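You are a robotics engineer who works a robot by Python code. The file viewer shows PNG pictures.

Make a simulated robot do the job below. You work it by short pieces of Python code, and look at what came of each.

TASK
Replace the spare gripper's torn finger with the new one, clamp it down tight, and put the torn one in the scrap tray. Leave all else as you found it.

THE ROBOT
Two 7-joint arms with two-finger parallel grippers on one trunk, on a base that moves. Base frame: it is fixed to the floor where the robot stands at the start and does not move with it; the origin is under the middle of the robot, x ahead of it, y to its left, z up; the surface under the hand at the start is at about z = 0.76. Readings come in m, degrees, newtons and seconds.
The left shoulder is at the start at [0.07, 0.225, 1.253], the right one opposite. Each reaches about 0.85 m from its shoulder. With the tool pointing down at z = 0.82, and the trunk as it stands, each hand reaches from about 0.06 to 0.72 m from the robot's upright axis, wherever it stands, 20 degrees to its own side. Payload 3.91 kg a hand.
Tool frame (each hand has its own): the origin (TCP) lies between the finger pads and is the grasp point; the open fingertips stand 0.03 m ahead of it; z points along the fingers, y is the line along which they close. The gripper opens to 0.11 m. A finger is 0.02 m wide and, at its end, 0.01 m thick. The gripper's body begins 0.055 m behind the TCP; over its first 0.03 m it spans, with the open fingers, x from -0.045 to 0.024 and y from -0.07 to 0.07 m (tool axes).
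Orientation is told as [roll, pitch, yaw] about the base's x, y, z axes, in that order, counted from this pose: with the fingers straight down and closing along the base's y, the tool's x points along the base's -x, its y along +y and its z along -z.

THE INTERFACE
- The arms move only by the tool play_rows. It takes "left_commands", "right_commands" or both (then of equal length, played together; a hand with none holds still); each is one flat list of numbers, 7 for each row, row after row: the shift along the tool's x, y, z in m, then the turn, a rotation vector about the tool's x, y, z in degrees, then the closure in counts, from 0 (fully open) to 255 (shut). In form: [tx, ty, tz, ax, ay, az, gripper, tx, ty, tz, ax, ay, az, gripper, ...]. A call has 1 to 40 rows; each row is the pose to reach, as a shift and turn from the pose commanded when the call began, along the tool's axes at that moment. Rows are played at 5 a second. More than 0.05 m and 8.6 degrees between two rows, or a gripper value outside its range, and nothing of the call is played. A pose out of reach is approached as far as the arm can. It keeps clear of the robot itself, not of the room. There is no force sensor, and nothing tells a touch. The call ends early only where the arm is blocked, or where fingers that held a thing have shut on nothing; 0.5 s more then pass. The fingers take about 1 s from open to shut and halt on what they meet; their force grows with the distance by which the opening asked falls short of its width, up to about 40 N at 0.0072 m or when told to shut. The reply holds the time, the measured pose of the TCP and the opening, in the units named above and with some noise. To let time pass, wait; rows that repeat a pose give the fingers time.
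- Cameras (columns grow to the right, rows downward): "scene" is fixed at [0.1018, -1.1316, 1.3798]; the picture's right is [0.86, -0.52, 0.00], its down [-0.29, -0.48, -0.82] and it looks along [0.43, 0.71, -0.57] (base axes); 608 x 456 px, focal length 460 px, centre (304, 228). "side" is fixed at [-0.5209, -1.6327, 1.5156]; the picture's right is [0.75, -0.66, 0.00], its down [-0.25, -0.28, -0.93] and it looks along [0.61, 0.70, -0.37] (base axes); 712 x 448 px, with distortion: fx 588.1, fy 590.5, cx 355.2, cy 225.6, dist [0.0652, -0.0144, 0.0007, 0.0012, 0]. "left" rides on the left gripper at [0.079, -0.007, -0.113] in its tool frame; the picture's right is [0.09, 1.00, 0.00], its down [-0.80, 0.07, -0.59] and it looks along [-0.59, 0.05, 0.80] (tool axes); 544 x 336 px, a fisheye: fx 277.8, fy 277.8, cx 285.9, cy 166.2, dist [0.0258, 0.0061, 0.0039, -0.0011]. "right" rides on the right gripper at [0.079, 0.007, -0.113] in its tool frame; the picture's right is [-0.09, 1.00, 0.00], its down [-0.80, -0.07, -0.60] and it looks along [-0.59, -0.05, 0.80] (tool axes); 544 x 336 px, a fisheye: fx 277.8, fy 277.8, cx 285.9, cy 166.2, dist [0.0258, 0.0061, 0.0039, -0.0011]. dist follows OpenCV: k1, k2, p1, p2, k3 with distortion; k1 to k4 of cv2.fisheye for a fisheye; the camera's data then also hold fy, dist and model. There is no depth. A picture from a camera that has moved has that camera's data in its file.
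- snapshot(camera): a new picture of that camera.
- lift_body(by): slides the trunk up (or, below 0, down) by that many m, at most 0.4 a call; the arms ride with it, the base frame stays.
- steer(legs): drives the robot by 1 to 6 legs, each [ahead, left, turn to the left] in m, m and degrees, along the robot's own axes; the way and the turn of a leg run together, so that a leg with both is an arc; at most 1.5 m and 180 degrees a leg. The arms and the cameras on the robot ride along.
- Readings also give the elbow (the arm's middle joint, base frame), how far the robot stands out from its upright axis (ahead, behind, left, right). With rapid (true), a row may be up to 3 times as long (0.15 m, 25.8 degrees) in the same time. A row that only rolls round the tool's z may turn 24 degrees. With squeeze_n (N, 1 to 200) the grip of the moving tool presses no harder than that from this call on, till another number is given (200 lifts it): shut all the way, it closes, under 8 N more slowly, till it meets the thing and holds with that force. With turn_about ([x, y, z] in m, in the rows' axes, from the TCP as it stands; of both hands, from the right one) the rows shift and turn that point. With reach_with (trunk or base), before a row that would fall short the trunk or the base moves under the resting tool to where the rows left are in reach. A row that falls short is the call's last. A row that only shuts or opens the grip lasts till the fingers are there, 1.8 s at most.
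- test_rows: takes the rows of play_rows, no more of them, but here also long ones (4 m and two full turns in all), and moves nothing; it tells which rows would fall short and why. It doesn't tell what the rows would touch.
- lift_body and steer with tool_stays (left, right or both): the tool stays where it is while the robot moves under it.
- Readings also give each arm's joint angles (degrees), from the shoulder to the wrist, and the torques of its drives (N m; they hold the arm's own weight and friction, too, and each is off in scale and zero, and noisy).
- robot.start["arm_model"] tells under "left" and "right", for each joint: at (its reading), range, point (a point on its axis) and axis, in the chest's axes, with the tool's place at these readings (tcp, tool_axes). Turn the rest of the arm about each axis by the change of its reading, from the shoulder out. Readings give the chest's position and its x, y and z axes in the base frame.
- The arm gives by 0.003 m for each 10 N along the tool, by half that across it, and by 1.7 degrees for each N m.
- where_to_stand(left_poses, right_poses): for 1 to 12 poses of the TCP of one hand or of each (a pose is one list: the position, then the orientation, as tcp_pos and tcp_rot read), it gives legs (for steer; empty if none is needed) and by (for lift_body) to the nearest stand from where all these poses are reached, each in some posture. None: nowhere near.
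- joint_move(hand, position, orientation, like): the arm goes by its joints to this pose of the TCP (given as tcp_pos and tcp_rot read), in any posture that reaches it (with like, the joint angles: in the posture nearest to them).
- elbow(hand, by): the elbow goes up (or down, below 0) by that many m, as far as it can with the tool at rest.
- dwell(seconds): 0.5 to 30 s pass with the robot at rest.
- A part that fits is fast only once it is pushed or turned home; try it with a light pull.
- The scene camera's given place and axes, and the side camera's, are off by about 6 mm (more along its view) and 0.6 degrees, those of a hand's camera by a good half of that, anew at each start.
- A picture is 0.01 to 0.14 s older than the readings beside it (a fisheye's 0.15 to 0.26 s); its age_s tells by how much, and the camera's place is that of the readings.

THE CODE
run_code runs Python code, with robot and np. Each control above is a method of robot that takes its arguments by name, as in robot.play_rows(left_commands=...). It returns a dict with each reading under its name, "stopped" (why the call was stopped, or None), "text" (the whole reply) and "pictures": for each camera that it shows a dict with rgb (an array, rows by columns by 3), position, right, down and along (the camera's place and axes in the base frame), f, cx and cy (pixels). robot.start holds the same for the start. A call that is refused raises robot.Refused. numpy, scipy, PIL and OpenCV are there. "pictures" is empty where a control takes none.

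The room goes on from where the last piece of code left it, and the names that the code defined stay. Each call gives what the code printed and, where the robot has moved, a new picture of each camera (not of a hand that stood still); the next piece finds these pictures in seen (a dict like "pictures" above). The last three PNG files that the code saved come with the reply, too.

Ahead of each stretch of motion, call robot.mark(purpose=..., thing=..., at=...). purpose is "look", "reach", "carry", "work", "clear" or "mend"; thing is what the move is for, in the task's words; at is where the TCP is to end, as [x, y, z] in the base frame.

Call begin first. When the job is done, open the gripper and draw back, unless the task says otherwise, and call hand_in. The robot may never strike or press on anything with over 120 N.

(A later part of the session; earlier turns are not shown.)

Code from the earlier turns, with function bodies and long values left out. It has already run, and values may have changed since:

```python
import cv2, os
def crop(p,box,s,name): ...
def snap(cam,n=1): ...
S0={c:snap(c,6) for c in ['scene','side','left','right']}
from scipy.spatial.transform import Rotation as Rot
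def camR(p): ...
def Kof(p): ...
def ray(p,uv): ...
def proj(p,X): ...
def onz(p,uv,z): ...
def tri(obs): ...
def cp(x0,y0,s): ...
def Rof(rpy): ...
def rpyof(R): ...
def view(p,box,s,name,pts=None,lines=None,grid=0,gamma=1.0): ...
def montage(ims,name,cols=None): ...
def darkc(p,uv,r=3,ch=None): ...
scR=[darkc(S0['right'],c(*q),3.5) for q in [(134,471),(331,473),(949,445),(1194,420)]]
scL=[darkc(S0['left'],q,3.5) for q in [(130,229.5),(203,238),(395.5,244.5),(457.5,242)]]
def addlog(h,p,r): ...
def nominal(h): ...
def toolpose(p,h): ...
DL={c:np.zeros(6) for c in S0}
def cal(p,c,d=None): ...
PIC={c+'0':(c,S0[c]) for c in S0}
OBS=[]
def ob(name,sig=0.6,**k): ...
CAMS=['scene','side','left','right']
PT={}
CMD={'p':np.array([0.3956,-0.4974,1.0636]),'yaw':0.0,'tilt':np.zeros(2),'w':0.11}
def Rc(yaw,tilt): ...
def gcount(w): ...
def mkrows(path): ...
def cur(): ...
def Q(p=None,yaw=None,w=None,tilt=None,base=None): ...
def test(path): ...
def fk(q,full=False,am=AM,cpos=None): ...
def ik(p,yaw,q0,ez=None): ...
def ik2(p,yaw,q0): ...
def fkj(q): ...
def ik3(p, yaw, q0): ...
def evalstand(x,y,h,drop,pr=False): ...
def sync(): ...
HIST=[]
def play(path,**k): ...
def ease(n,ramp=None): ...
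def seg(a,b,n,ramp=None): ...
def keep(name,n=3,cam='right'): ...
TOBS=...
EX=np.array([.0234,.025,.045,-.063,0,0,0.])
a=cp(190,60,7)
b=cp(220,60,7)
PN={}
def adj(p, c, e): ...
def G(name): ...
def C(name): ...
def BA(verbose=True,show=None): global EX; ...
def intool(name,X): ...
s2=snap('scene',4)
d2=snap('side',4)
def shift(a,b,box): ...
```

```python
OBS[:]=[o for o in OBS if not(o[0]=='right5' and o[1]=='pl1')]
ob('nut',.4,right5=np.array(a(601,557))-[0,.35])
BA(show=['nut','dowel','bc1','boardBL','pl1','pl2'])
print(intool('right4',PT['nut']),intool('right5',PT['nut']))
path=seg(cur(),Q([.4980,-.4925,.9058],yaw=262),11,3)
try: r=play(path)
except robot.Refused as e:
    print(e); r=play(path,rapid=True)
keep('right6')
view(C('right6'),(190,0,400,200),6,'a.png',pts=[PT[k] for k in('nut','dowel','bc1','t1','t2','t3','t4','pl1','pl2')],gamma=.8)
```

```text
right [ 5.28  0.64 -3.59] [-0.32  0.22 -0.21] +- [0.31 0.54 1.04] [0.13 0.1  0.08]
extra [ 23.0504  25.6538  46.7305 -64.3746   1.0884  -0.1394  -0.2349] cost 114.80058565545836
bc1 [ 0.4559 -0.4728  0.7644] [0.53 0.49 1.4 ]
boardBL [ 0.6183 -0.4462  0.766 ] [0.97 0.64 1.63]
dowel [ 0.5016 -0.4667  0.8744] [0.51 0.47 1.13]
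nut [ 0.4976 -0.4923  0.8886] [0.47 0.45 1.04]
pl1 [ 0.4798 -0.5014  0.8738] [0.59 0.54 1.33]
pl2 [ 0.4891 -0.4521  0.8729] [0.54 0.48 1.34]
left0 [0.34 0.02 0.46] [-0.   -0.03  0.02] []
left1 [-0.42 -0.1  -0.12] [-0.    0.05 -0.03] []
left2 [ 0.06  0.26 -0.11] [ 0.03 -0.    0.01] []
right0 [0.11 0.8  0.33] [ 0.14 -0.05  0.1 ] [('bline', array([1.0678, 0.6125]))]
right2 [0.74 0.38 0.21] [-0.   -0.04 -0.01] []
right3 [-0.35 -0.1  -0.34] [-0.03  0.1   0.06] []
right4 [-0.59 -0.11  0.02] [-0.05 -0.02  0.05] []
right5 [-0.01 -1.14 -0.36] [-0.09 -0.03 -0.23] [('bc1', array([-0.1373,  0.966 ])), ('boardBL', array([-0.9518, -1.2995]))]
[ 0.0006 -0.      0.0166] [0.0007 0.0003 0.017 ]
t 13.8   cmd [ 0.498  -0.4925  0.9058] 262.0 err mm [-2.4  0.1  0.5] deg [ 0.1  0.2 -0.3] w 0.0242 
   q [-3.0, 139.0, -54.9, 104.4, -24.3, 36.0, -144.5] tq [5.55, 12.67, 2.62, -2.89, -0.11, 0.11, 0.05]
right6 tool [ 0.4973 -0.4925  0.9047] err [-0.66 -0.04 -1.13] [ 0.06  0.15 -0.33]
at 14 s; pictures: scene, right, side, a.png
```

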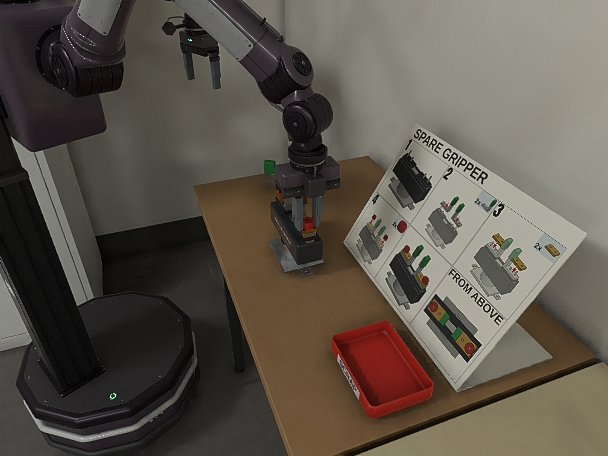

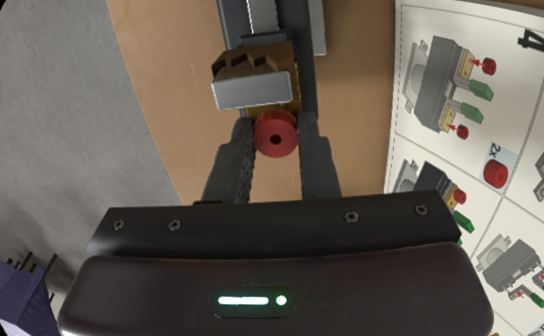

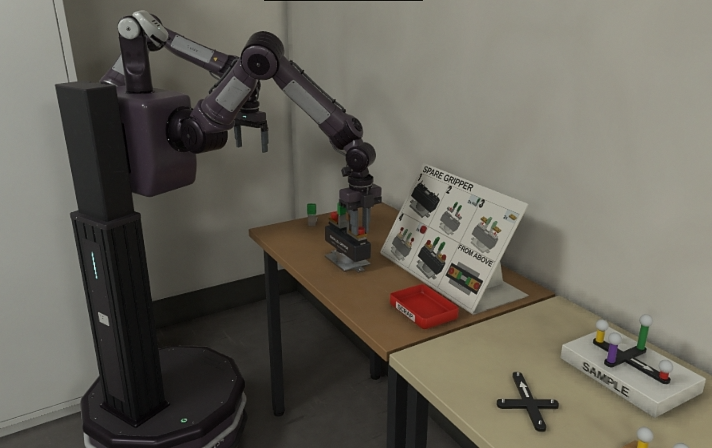

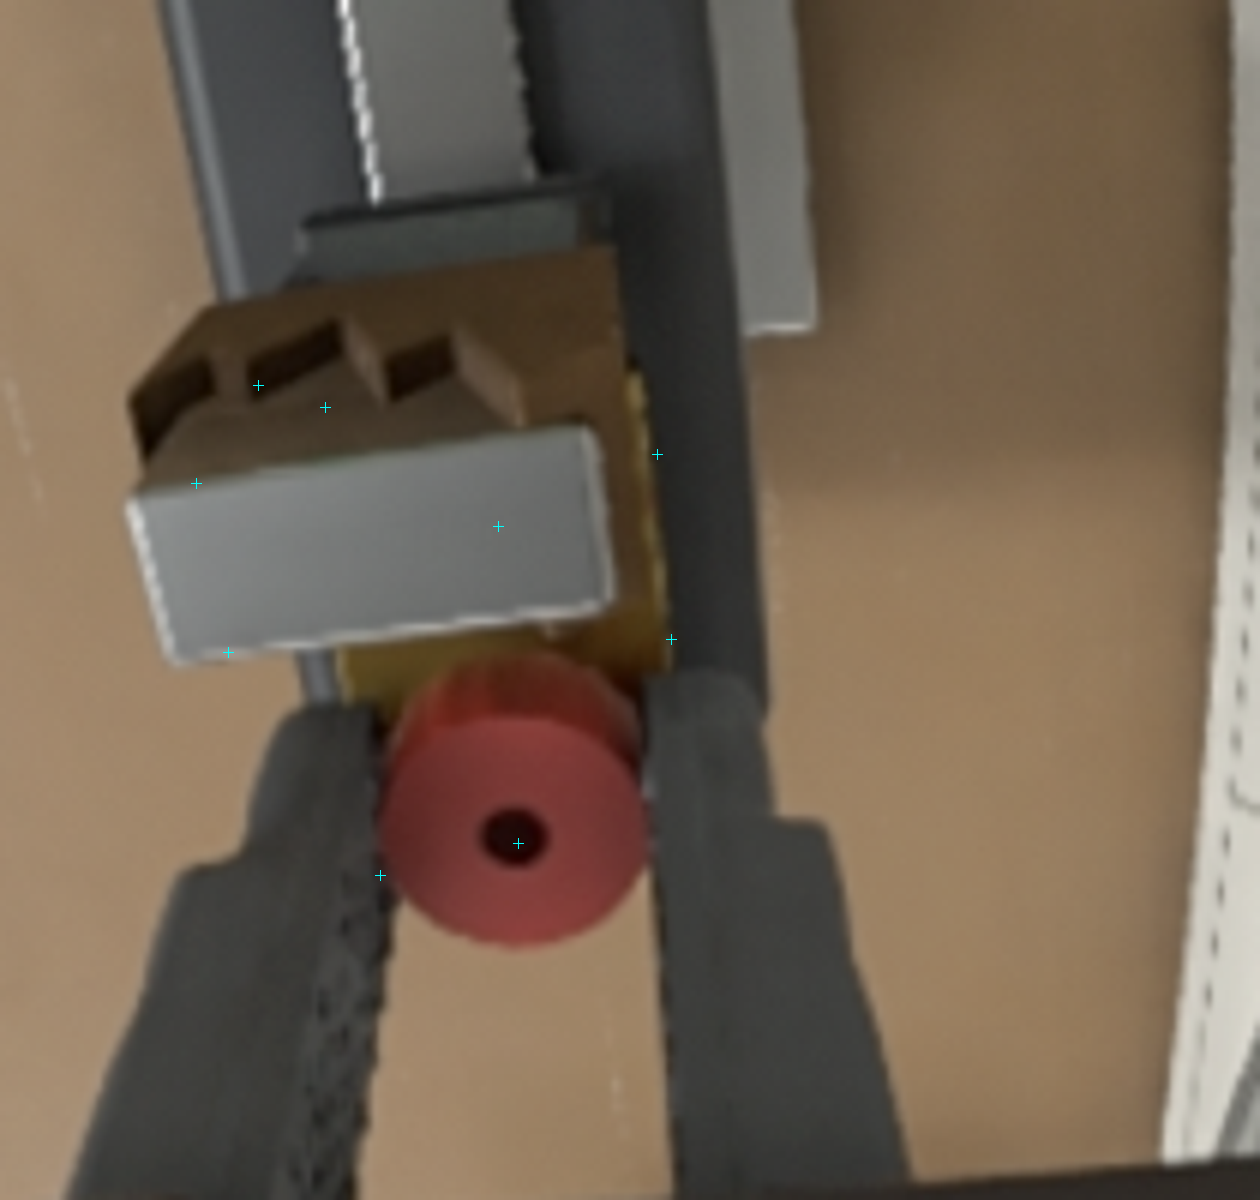

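```python
s3=snap('scene',6); d3=snap('side',4)
montage([view(q,(292,208,324,244),14,None,gamma=.7) for q in (PIC['scene1'][1],s2,s3)]+[view(q,(344,216,376,248),14,None,gamma=.7) for q in (S0['side'],d2,d3)],'a.png',3)
for q in (PIC['scene1'][1],s2,s3): print(darkc(q,(306.8,219.9),2.5,0))
for k in('right4','right5','right6'): print(darkc(PIC[k][1],(275.4,139),7.5,0))
```

```text
[306.827  220.0054]
[306.1515 219.6364]
[306.2391 219.5925]
[274.0339 139.2953]
[275.7375 138.5773]
[275.1144 139.0514]
at 14 s; pictures: a.png
```

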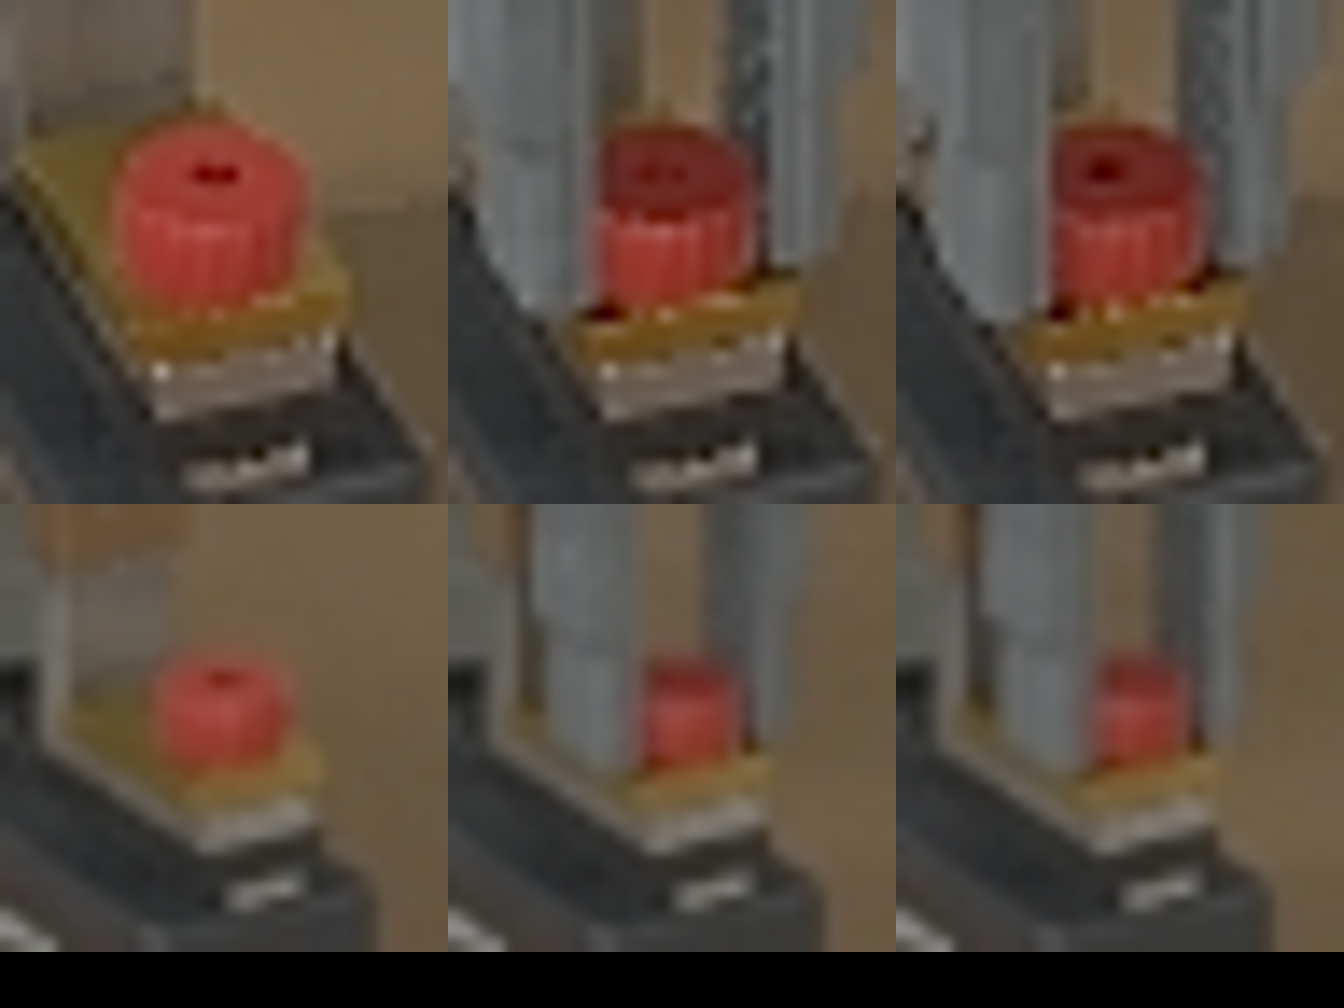

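```python
NX=np.array([.4977,-.4923]); TURN=322
def rewind(yaw,z,w=.032,xy=None,close=True,**k):
    xy=NX if xy is None else xy
    a=Q(w=w); b=Q([*xy,z],yaw,w); n=int(np.ceil(abs(yaw-a[3])/23.5))+2
    return play([a]+seg(a,b,n,2)+([Q(w=0,base=b)] if close else []),**k)
def stroke(yaw,z,xy=None,**k):
    xy=NX if xy is None else xy
    a=cur(); n=int(np.ceil(abs(yaw-a[3])/23.5))+2
    return play(seg(a,Q([*xy,z],yaw),n,2),**k)
robot.mark(purpose='work',thing="the torn finger's clamp nut (unscrew)",at=[*NX,.908])
r=rewind(-65,.9058)
keep('right7',2)
if not r['stopped']:
    r=stroke(275,.9095); TURN+=340
    keep('right8',2)
s4=snap('scene',5)
montage([view(q,(292,208,324,244),14,None,gamma=.7) for q in (PIC['scene1'][1],s3,s4)],'a.png',3)
montage([view(C(k),(200,40,400,190),4,None,pts=[PT[k] for k in('nut','dowel','bc1','t1','t2','t3','t4','pl1','pl2')],gamma=.8) for k in('right7','right8')],'b.png')
```

```text
t 18.9   cmd [ 0.4977 -0.4923  0.9058] -65.0 err mm [-1.3 -0.8  0.6] deg [-0.1 -0.3 -0.3] w 0.0242 
   q [43.3, 116.8, -59.5, 98.0, -74.1, 16.9, 159.3] tq [2.04, 10.77, 7.31, -0.95, -0.7, 0.01, 0.0]
right7 tool [ 0.4981 -0.493   0.9047] err [ 0.38 -0.72 -1.09] [-0.05 -0.29 -0.33]
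t 22.7   cmd [ 0.4977 -0.4923  0.9095] 275.0 err mm [-2.5 -0.8 -1.7] deg [ 0.  -0.2 -0.1] w 0.0242 
   q [-4.9, 140.7, -55.7, 105.3, -20.4, 36.1, -155.6] tq [5.95, 16.11, 1.93, -5.24, -0.48, 0.35, 0.05]
right8 tool [ 0.4973 -0.4932  0.9058] err [-0.36 -0.92 -3.72] [-0.06 -0.14  0.03]
at 23 s; pictures: scene, right, side, a.png, b.png
```

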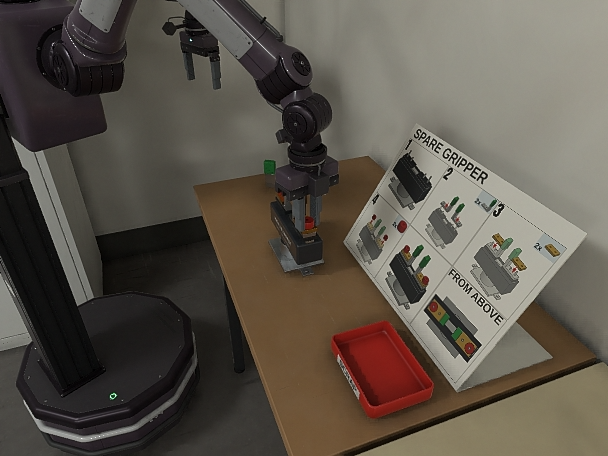

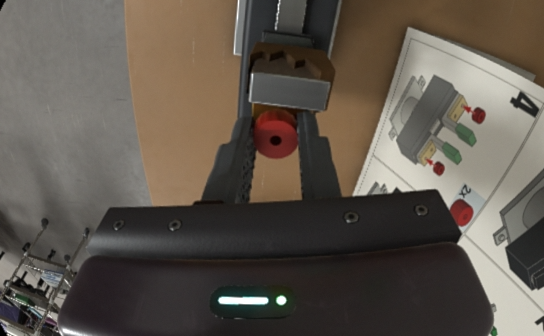

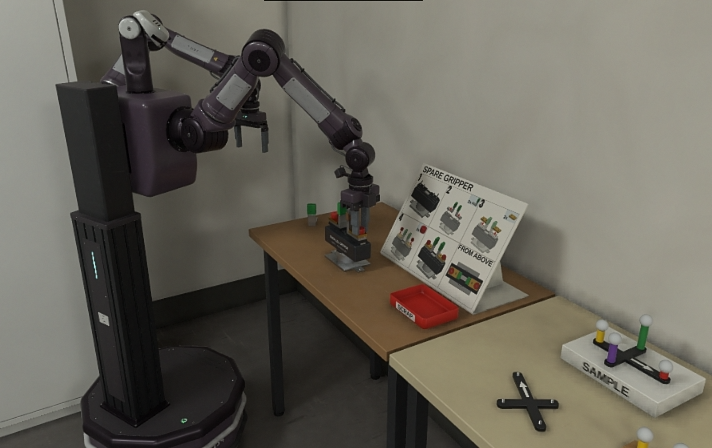

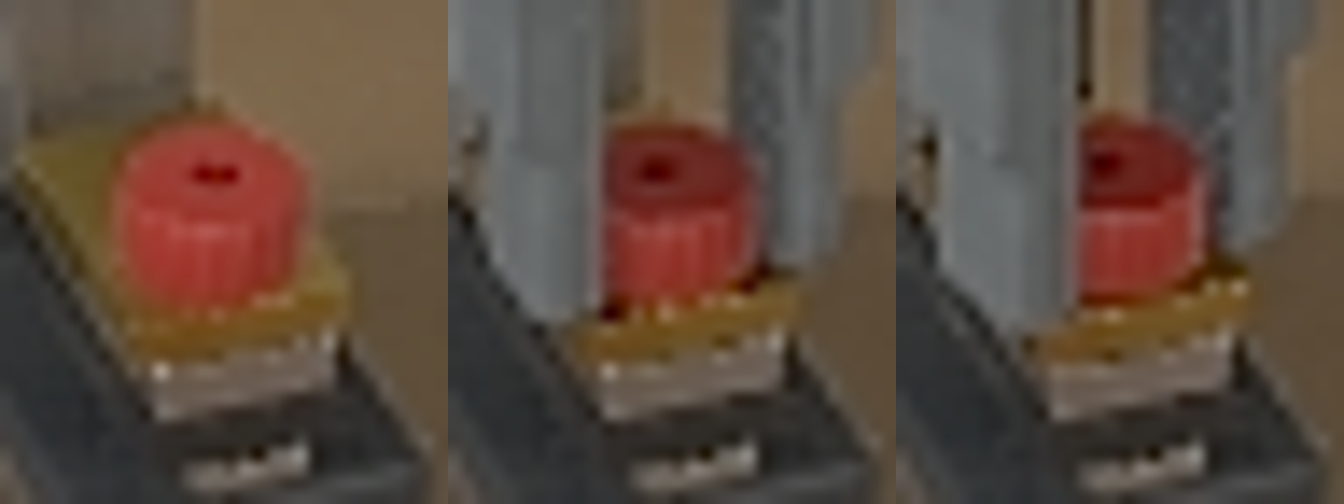

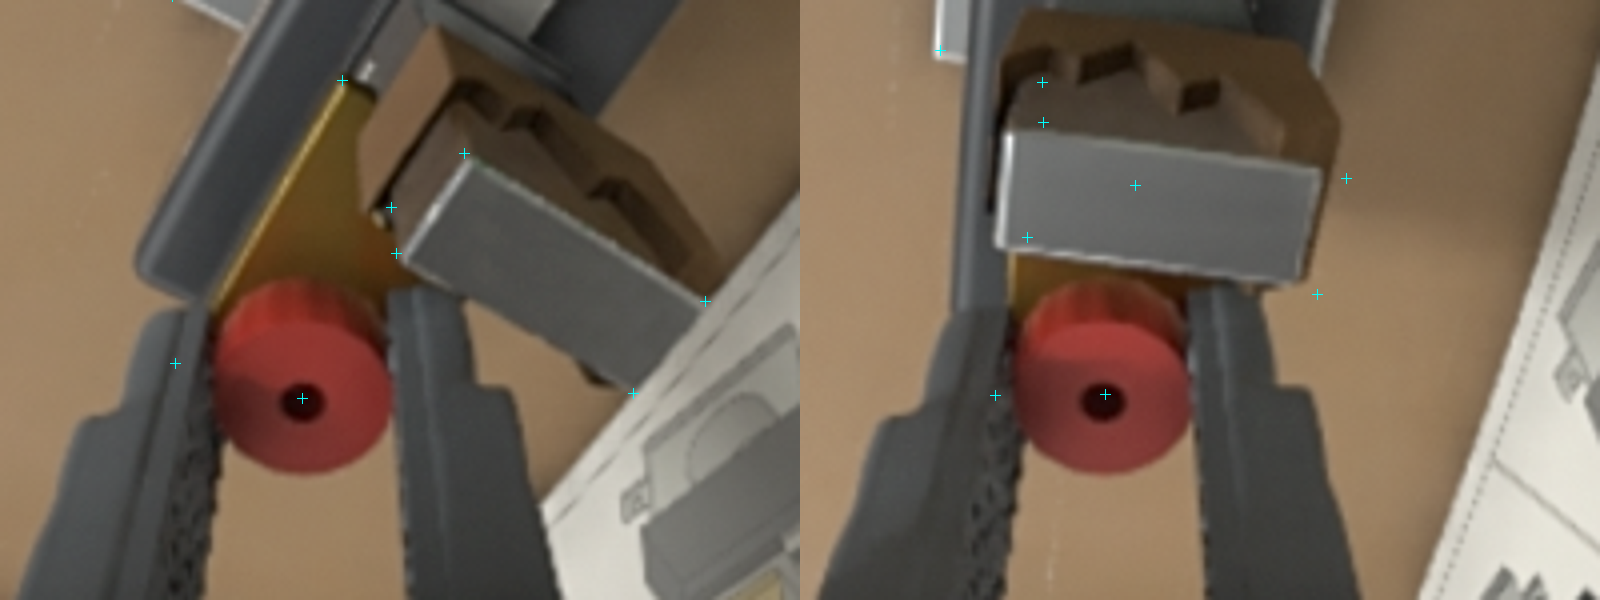

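```python
p=snap('right',1); print(p['age_s'],PIC['right8'][1]['age_s'],seen['right']['age_s'],p['r']['taken'])
print(shift(PIC['right8'][1],p,(400,30,480,170)),shift(seen['right'],p,(400,30,480,170)))
montage([view(C(k),(370,0,450,130),6,None,pts=[PT[k] for k in('boardBL','bline')],gamma=.8) for k in('right6','right7','right8')],'b.png')
```

```text
0.215 0.215 0.215 
(1.0, array([0.0032, 0.0014])) (1.0, array([0.0041, 0.0008]))
at 23 s; pictures: b.png
```

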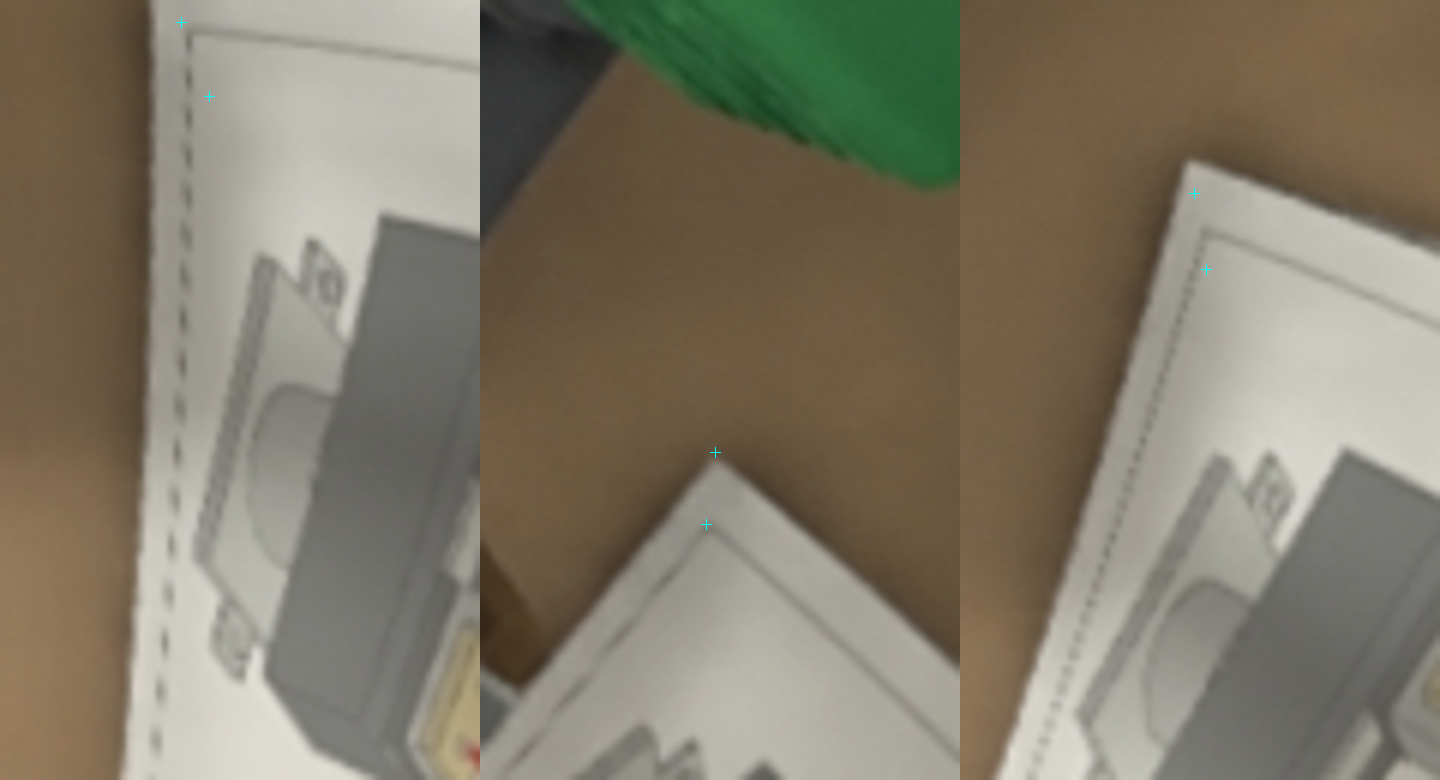

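```python
import inspect
r=rewind(-65,.9068)
keep('right9',2)
if not r['stopped']:
    r=stroke(275,.9105); TURN+=340
    keep('right10',2)
s5=snap('scene',5)
montage([view(q,(292,204,324,244),14,None,gamma=.7) for q in (PIC['scene1'][1],s4,s5)],'a.png',3)
```

```text
t 28.8   cmd [ 0.4977 -0.4923  0.9068] -65.0 err mm [-2.3 -0.5  0.8] deg [-0.2  0.   0.1] w 0.0245 
   q [38.5, 118.3, -57.3, 98.7, -71.6, 19.0, 160.0] tq [3.86, 13.87, 7.1, -1.81, -0.89, 0.11, 0.13]
right9 tool [ 0.4985 -0.4922  0.9057] err [ 0.77  0.14 -1.06] [-0.15  0.12  0.2 ]
t 32.6   cmd [ 0.4977 -0.4923  0.9105] 275.0 err mm [-2.5 -0.9 -2.3] deg [ 0.  -0.2 -0.1] w 0.0245 
   q [-4.7, 141.2, -55.9, 105.5, -20.2, 36.3, -155.6] tq [6.48, 15.69, 1.06, -3.27, -1.07, 1.01, -0.06]
right10 tool [ 0.4967 -0.4927  0.907 ] err [-0.99 -0.41 -3.47] [ 0.05 -0.18 -0.12]
at 33 s; pictures: scene, side, a.png
```

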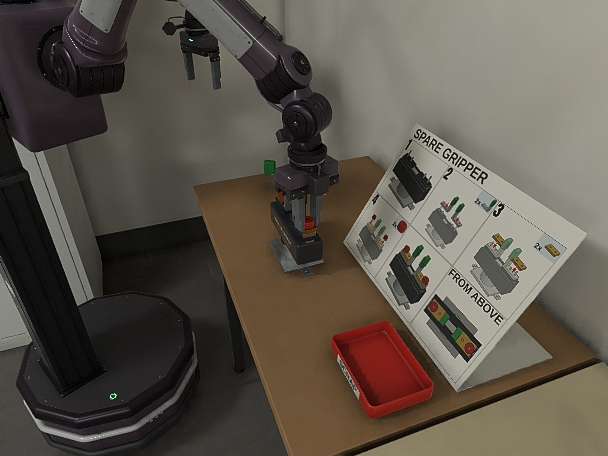

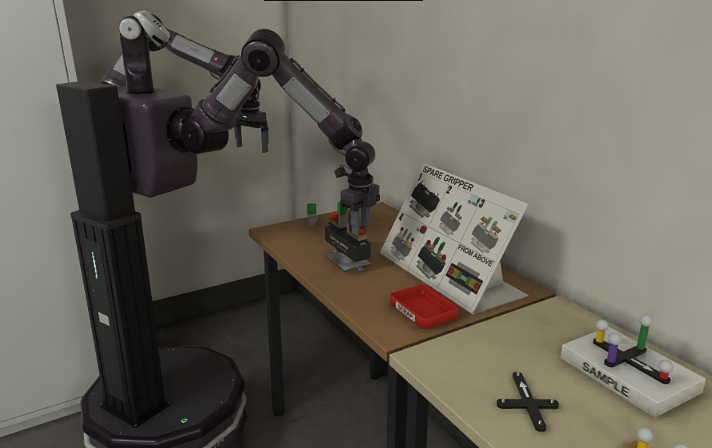

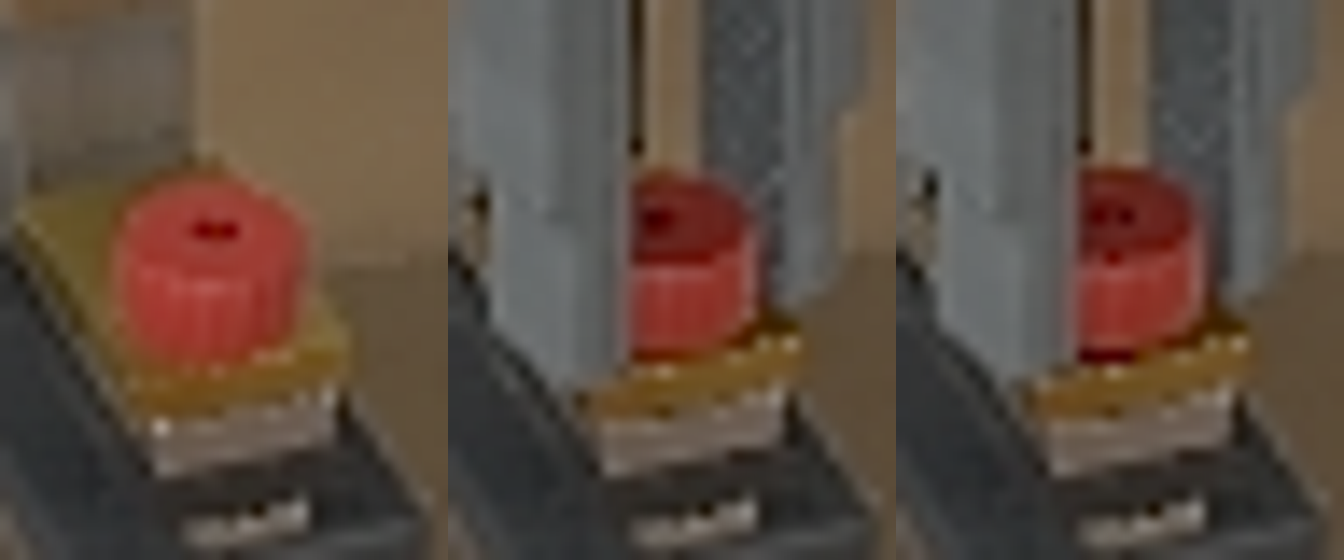

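```python
NX=np.array([.4977,-.4926])
r=rewind(-65,.9077)
keep('right11',2)
if not r['stopped']:
    r=stroke(275,.9115); TURN+=340
    keep('right12',2)
s6=snap('scene',5)
montage([view(q,(292,204,324,244),14,None,gamma=.7) for q in (PIC['scene1'][1],s5,s6)],'a.png',3)
```

```text
t 37.7   cmd [ 0.4977 -0.4926  0.9077] -65.0 err mm [-2.5  0.4  2.1] deg [-0.1 -0.4 -0.3] w 0.0245 
   q [38.9, 118.9, -57.6, 99.2, -71.0, 19.1, 160.6] tq [2.06, 11.78, 7.14, -2.37, -0.99, -0.05, 0.08]
right11 tool [ 0.4972 -0.49    0.9084] err [-0.48  2.57  0.72] [-0.23 -0.48 -0.28]
t 41.5   cmd [ 0.4977 -0.4926  0.9115] 275.0 err mm [-1.8  0.8 -0.4] deg [ 0.2 -0.1 -0. ] w 0.0245 
   q [-2.6, 140.1, -55.4, 105.2, -23.5, 36.3, -157.3] tq [5.03, 14.96, 0.48, -4.21, -1.06, 0.53, -0.04]
right12 tool [ 0.4964 -0.4915  0.9097] err [-1.33  1.13 -1.76] [ 0.12 -0.15  0.11]
at 41 s; pictures: scene, right, side, a.png
```

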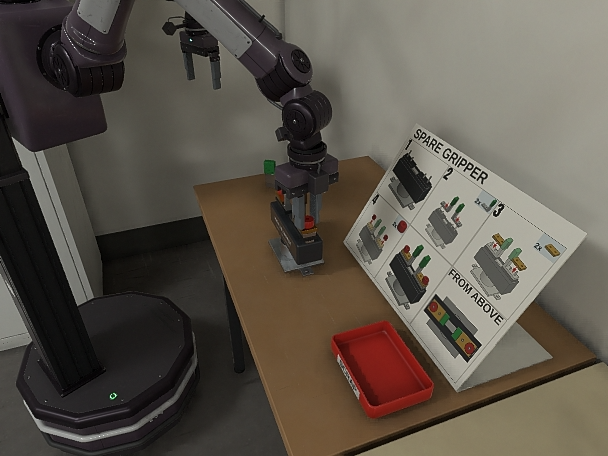

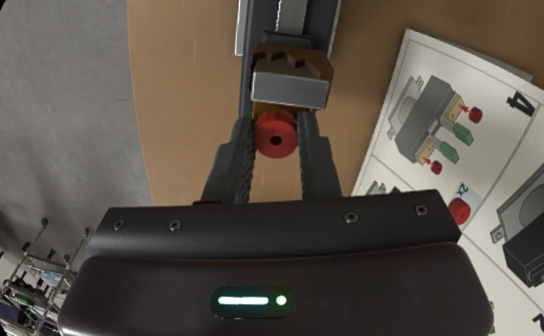

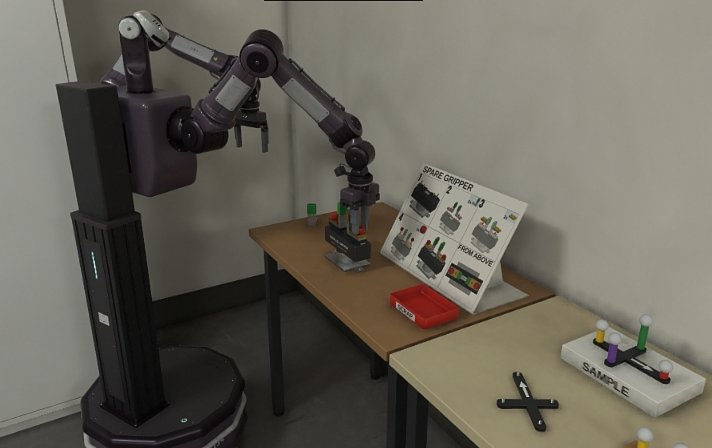

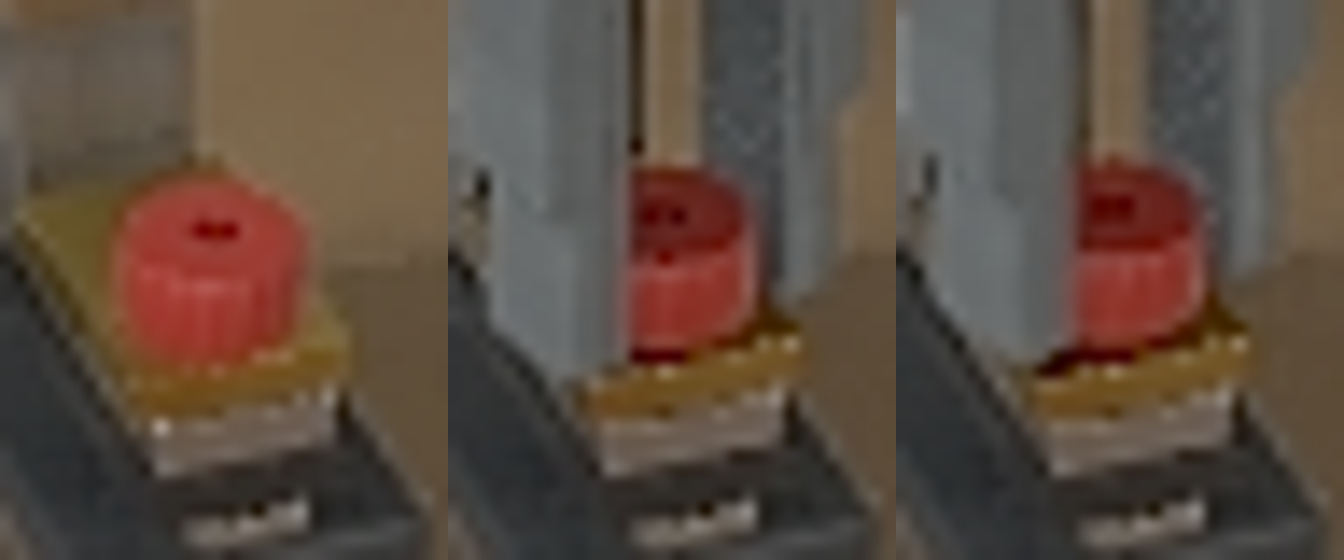

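```python
r=rewind(-65,.9082)
keep('right13',2)
if not r['stopped']:
    r=stroke(275,.9125); TURN+=340
    keep('right14',2)
s7=snap('scene',5)
montage([view(q,(292,204,324,244),14,None,gamma=.7) for q in (PIC['scene1'][1],s6,s7)],'a.png',3)
montage([view(C(k),(240,95,315,170),6,None,gamma=.6) for k in('right4','right7','right9','right11','right13','right14')],'b.png',3)
```

```text
t 46.8   cmd [ 0.4977 -0.4926  0.9082] -65.0 err mm [-0.7  1.3  1. ] deg [ 0.1 -0.2  0.1] w 0.0242 
   q [40.9, 118.0, -58.1, 98.6, -72.8, 18.4, 159.4] tq [2.23, 12.12, 6.58, -1.5, -1.15, -0.1, 0.02]
right13 tool [ 0.4967 -0.4921  0.9086] err [-1.03  0.53  0.41] [ 0.02 -0.28  0.29]
t 50.6   cmd [ 0.4977 -0.4926  0.9125] 275.0 err mm [-4.1 -0.3  2.7] deg [-0.2 -0.2 -0.1] w 0.0242 
   q [-2.7, 140.9, -55.7, 105.6, -22.9, 36.3, -157.1] tq [4.36, 11.82, 3.18, -4.32, -0.08, 0.21, 0.08]
right14 tool [ 0.4929 -0.4927  0.9141] err [-4.8  -0.09  1.61] [-0.29 -0.27  0.11]
at 51 s; pictures: scene, right, side, a.png, b.png
```

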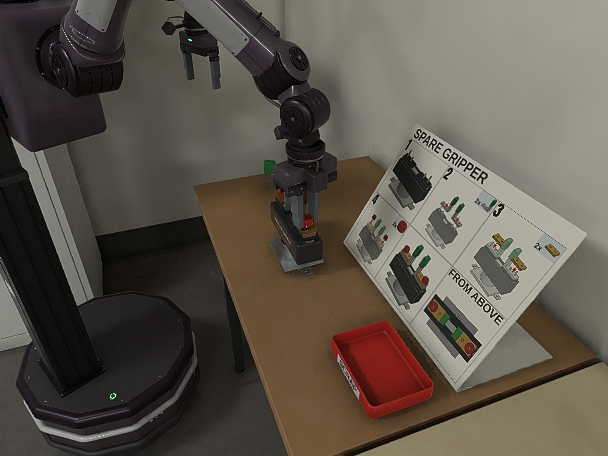

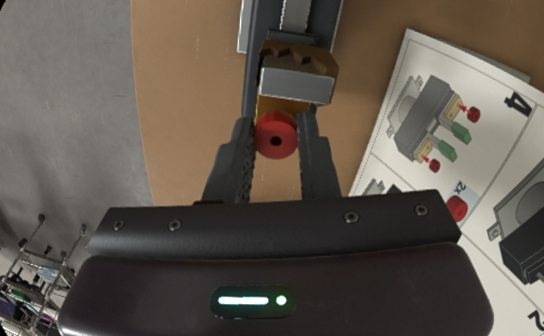

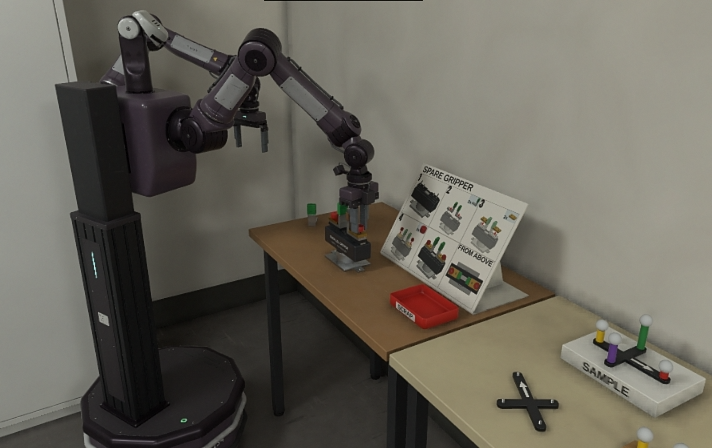

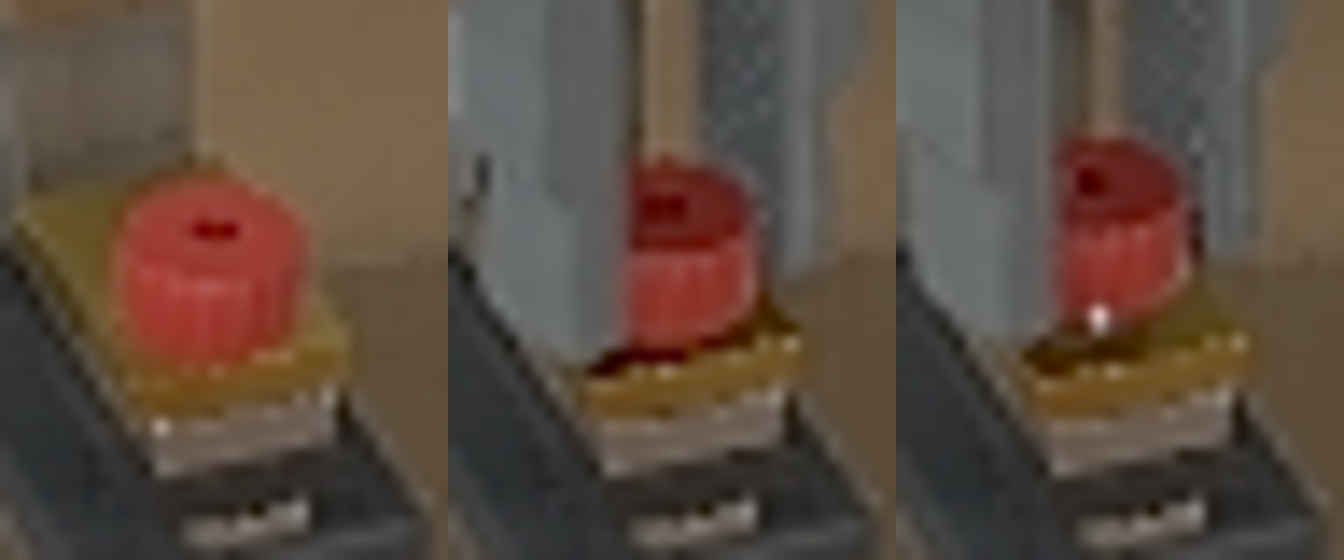

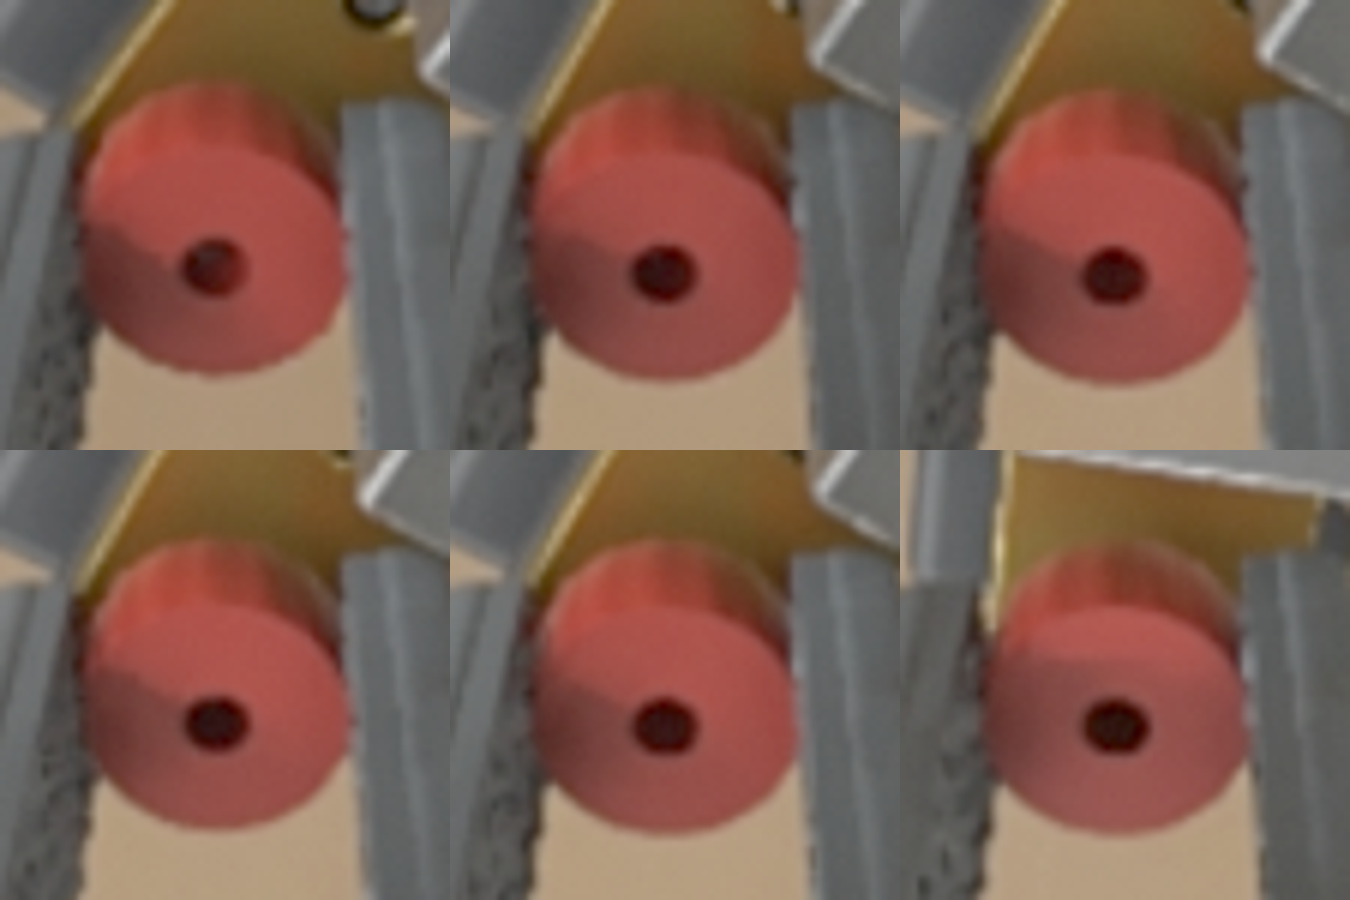

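```python
SIG={'right5':[1,1,1,.12,.12,3],'right3':[1.2,1,1,.12,.12,.5],'right2':[1,1,2,.1,.1,.1],'left2':[1,1,2,.1,.1,.1],'left1':[1.5,1.5,1,.1,.1,.3]}
def BA(verbose=True,show=None):
    global EX
    names=sorted({o[1] for o in OBS})
    for n in names:
        if n not in PT: PT[n]=tri([(C(o[0]),o[2]) for o in OBS if o[1]==n])[0]
    used=sorted({o[0] for o in OBS}|{o[0] for o in TOBS}); hp=[k for k in used if PIC[k][0] in('left','right')]
    K=31; K2=K+3*len(names)
    x=np.r_[np.concatenate([DL[c] for c in CAMS]),EX,np.concatenate([PT[n] for n in names]),np.concatenate([PN.get(k,np.zeros(6)) for k in hp])]
    ix={n:K+3*i for i,n in enumerate(names)}; ip={k:K2+6*i for i,k in enumerate(hp)}
    O={k:[o for o in OBS if o[0]==k] for k in used}; TO={k:[o for o in TOBS if o[0]==k] for k in used}
    def gp(x,k):
        c,p=PIC[k]; return adj(p,c,x[ip[k]:ip[k]+6]) if k in ip else p
    def fp(x,k,det=False):
        c=PIC[k][0]; g=gp(x,k); s=x[24:K]; i=CAMS.index(c)*6
        L=[(x[ix[n]:ix[n]+3],uv,sg,n) for _,n,uv,sg in O[k]]
        for _,h,tp,Xt,uv,sg in TO[k]:
            t,R=toolpose(g if tp==k else gp(x,tp),h); L.append((t+R@(Xt+[np.sign(Xt[0])*s[6],np.sign(Xt[1])*s[4],s[5]]),uv,sg,'pad'))
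        if k in('left0','right0'):
            t,R=toolpose(g,c)
            for y,uv in zip((-s[2],-s[1],s[1],s[2]),scR if c=='right' else scL): L.append((t+R@np.array([s[0],y,s[3]]),uv,.4,'screw'))
        e=(np.reshape(proj(cal(g,c,x[i:i+6]),[l[0] for l in L]),(-1,2))-[l[1] for l in L])
        if det: return [(l[3],ee) for l,ee in zip(L,e) if np.abs(ee/l[2]).max()>1.8]
        return (e/np.array([l[2] for l in L])[:,None]).ravel()
    un=np.array([1e-3]*3+[np.pi/180]*3)
    sig=np.r_[np.concatenate([np.array([.006,.006,.009,.0105,.0105,.0105])*(1 if c in('scene','side') else .55) for c in CAMS]),[.002,1,1,1,.001,.0007,.0007],np.full(3*len(names),10.),np.concatenate([un*SIG.get(k,[1,1,1,.1,.1,.12]) for k in hp])]
    mu=np.zeros(len(x)); mu[24]=.024
    for it in range(4):
        H=np.diag(1/sig**2); g=(x-mu)/sig**2; cost=(((x-mu)/sig)**2).sum()
        for k in used:
            i=CAMS.index(PIC[k][0])*6; I=set(range(i,i+6))|set(range(24,K))
            for o in O[k]: I|=set(range(ix[o[1]],ix[o[1]]+3))
            for kk in {k}|{o[2] for o in TO[k]}:
                if kk in ip: I|=set(range(ip[kk],ip[kk]+6))
            I=sorted(I); r0=fp(x,k); J=[]
            for j in I:
                y=x.copy(); y[j]+=1e-6; J.append((fp(y,k)-r0)/1e-6)
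            J=np.array(J); H[np.ix_(I,I)]+=J@J.T; g[I]+=J@r0; cost+=r0@r0
        x=x-np.linalg.solve(H,g)
    sdv=np.sqrt(np.diag(np.linalg.inv(H)))
    for i,c in enumerate(CAMS):
        DL[c]=x[6*i:6*i+6]
        if c=='right': print(c,(DL[c][:3]*1e3).round(2),np.degrees(DL[c][3:]).round(2),'+-',(sdv[6*i:6*i+3]*1e3).round(2),np.degrees(sdv[6*i+3:6*i+6]).round(2))
    EX=x[24:K]; print('extra',EX*1e3,'cost',cost)
    for n in names:
        PT[n]=x[ix[n]:ix[n]+3]
        if show is None or n in show: print(n,PT[n],(sdv[ix[n]:ix[n]+3]*1e3).round(2))
    for k in hp:
        PN[k]=x[ip[k]:ip[k]+6]
        if verbose: print(k,(PN[k][:3]*1e3).round(2),np.degrees(PN[k][3:]).round(2),fp(x,k,True))
ob('pl1',.8,right5=cp(190,60,7)(783,328))
BA()
print(intool('right4',PT['nut']),intool('right5',PT['nut']))
```

```text
right [ 5.    0.47 -3.25] [-0.36  0.32 -0.23] +- [0.32 0.55 1.06] [0.13 0.11 0.08]
extra [ 23.4836  25.4053  46.2824 -64.5185   0.9937  -0.122   -0.2518] cost 54.6834229643101
bc1 [ 0.4561 -0.4724  0.7653] [0.63 0.56 1.49]
bc2 [ 0.4777 -0.3551  0.7633] [0.95 0.89 1.68]
bline [ 0.6227 -0.4575  0.7685] [1.4  0.7  2.23]
boardBL [ 0.6213 -0.4473  0.7616] [1.14 0.73 1.81]
boardBR [ 0.5449 -0.8645  0.761 ] [1.6  1.63 2.21]
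boardTL [ 0.7689 -0.4762  1.024 ] [1.66 1.42 1.59]
boardTR [ 0.6972 -0.8879  1.0215] [8.17 4.12 4.59]
dowel [ 0.502 -0.467  0.874] [0.62 0.53 1.21]
green [ 0.515  -0.3975  0.9363] [1.49 1.34 1.88]
h1 [ 0.6192 -0.1142  0.7637] [2.54 1.64 4.85]
h2 [ 0.636  -0.0937  0.7673] [2.72 1.52 4.86]
new [ 0.6004 -0.1302  0.8384] [2.02 1.68 2.6 ]
nut [ 0.4975 -0.4925  0.8884] [0.58 0.52 1.12]
pl1 [ 0.4796 -0.5012  0.8746] [0.62 0.55 1.25]
pl2 [ 0.489  -0.4522  0.8733] [0.64 0.54 1.45]
t1 [ 0.4927 -0.4495  0.9339] [0.67 0.56 1.41]
t2 [ 0.4945 -0.439   0.9347] [0.71 0.55 1.51]
t3 [ 0.5192 -0.4431  0.9358] [0.99 0.57 1.6 ]
t4 [ 0.5176 -0.454   0.9355] [0.9  0.59 1.5 ]
torn [ 0.5059 -0.4464  0.9346] [0.7  0.56 1.3 ]
left0 [0.47 0.13 0.49] [ 0.01 -0.01  0.03] []
left1 [-0.72 -0.05 -0.11] [ 0.    0.02 -0.1 ] []
left2 [ 0.02  0.16 -0.31] [0.01 0.   0.  ] []
right0 [0.11 0.7  0.13] [ 0.06 -0.02 -0.  ] []
right2 [1.11 0.36 0.17] [-0.01 -0.03 -0.  ] []
right3 [-0.56 -0.09  0.04] [-0.01  0.07 -0.01] []
right4 [-0.75 -0.07  0.37] [-0.03 -0.04  0.  ] []
right5 [-0.36 -1.17 -0.82] [-0.05  0.01 -2.66] []
[ 0.0004 -0.0001  0.0171] [0.0008 0.     0.0167]
at 51 s; pictures: none, as the robot has not moved
```

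```python
CMD['p']=CMD['p']+[-.0025,0,.001]
from scipy.interpolate import BSpline
def curve(ctrl,yaw=None,w=None,n=None,tilt=None,ramp=None,wrange=(0,1),yrange=(0,1),soft=True,start=None,vmax=.04):
    a=cur() if start is None else np.array(start); Pn=np.array([a[:3]]+[np.array(c,float) for c in ctrl]); k=min(2,len(Pn)-1)
    kn=np.r_[[0]*k,np.linspace(0,1,len(Pn)-k+1),[1]*k]; X=BSpline(kn,Pn,k)(np.linspace(0,1,600))
    L=np.r_[0,np.cumsum(np.linalg.norm(np.diff(X,axis=0),axis=1))]
    b=Q(Pn[-1],yaw,w,tilt,base=a)
    for n in ([n] if n else range(4,41)):
        tt=np.arange(1,n+1)/n; s=tt**3*(10-15*tt+6*tt**2) if soft=='jerk' else (.5-.5*np.cos(np.pi*tt))
        i0,i1=int(round(yrange[0]*n)),int(round(yrange[1]*n)); sy=np.r_[np.zeros(i0),ease(i1-i0,min(3,max(1,(i1-i0)//3))),np.ones(n-i1)]
        sw=np.clip((tt-wrange[0])/(wrange[1]-wrange[0]),0,1)
        path=np.c_[np.array([np.interp(s*L[-1],L,X[:,j]) for j in range(3)]).T,a[3]+(b[3]-a[3])*sy,a[4]+(b[4]-a[4])*sw,a[5:]+(b[5:]-a[5:])*sy[:,None]]
        D=np.diff(np.r_[[a],path],axis=0)
        if np.linalg.norm(D[:,:3],axis=1).max()<vmax and np.linalg.norm(D[:,[3,5,6]],axis=1).max()<8.5: break
    return list(path)
ang=np.radians(10.2); U=np.array([np.sin(ang),np.cos(ang),0]); V=np.array([np.cos(ang),-np.sin(ang),0]); Z=np.array([0,0,1.])
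O=np.array([.4972,-.4925,0])
def W(u,v,z): return O+u*U+v*V+z*Z
def uvz(X): X=np.array(X)-O; return np.array([X@U,X@V,X[...,2]]).T
NUTSPOT=W(-.145,-.055,.7915)
path=curve([CMD['p']+[0,0,.022],W(-.145,-.055,.935),W(-.145,-.055,.83),NUTSPOT],yaw=170)
print(len(path)); rr=test(path)
if 'every' in rr['text']:
    robot.mark(purpose='carry',thing="the clamp nut (set aside on the table)",at=NUTSPOT.tolist())
    r=play(path); keep('right15')
    montage([view(C(k),(240,95,315,170),6,None,gamma=.6) for k in('right14','right15')]+[view(snap('scene',3),(285,275,360,350),6,None,gamma=.7)],'b.png',3)
```

```text
16
every row is in reach
t 54.9   cmd [ 0.4174 -0.6255  0.7915] 170.0 err mm [-1.8  0.2  1.7] deg [-0.2  0.1 -0.2] w 0.0242 
   q [24.5, 113.0, -82.4, 78.1, -37.2, 30.3, -82.8] tq [1.38, 15.72, 4.36, -3.95, 0.12, 0.19, -0.07]
right15 tool [ 0.4166 -0.6267  0.7923] err [-0.79 -1.28  0.78] [-0.2   0.11 -0.03]
at 55 s; pictures: scene, right, side, b.png
```

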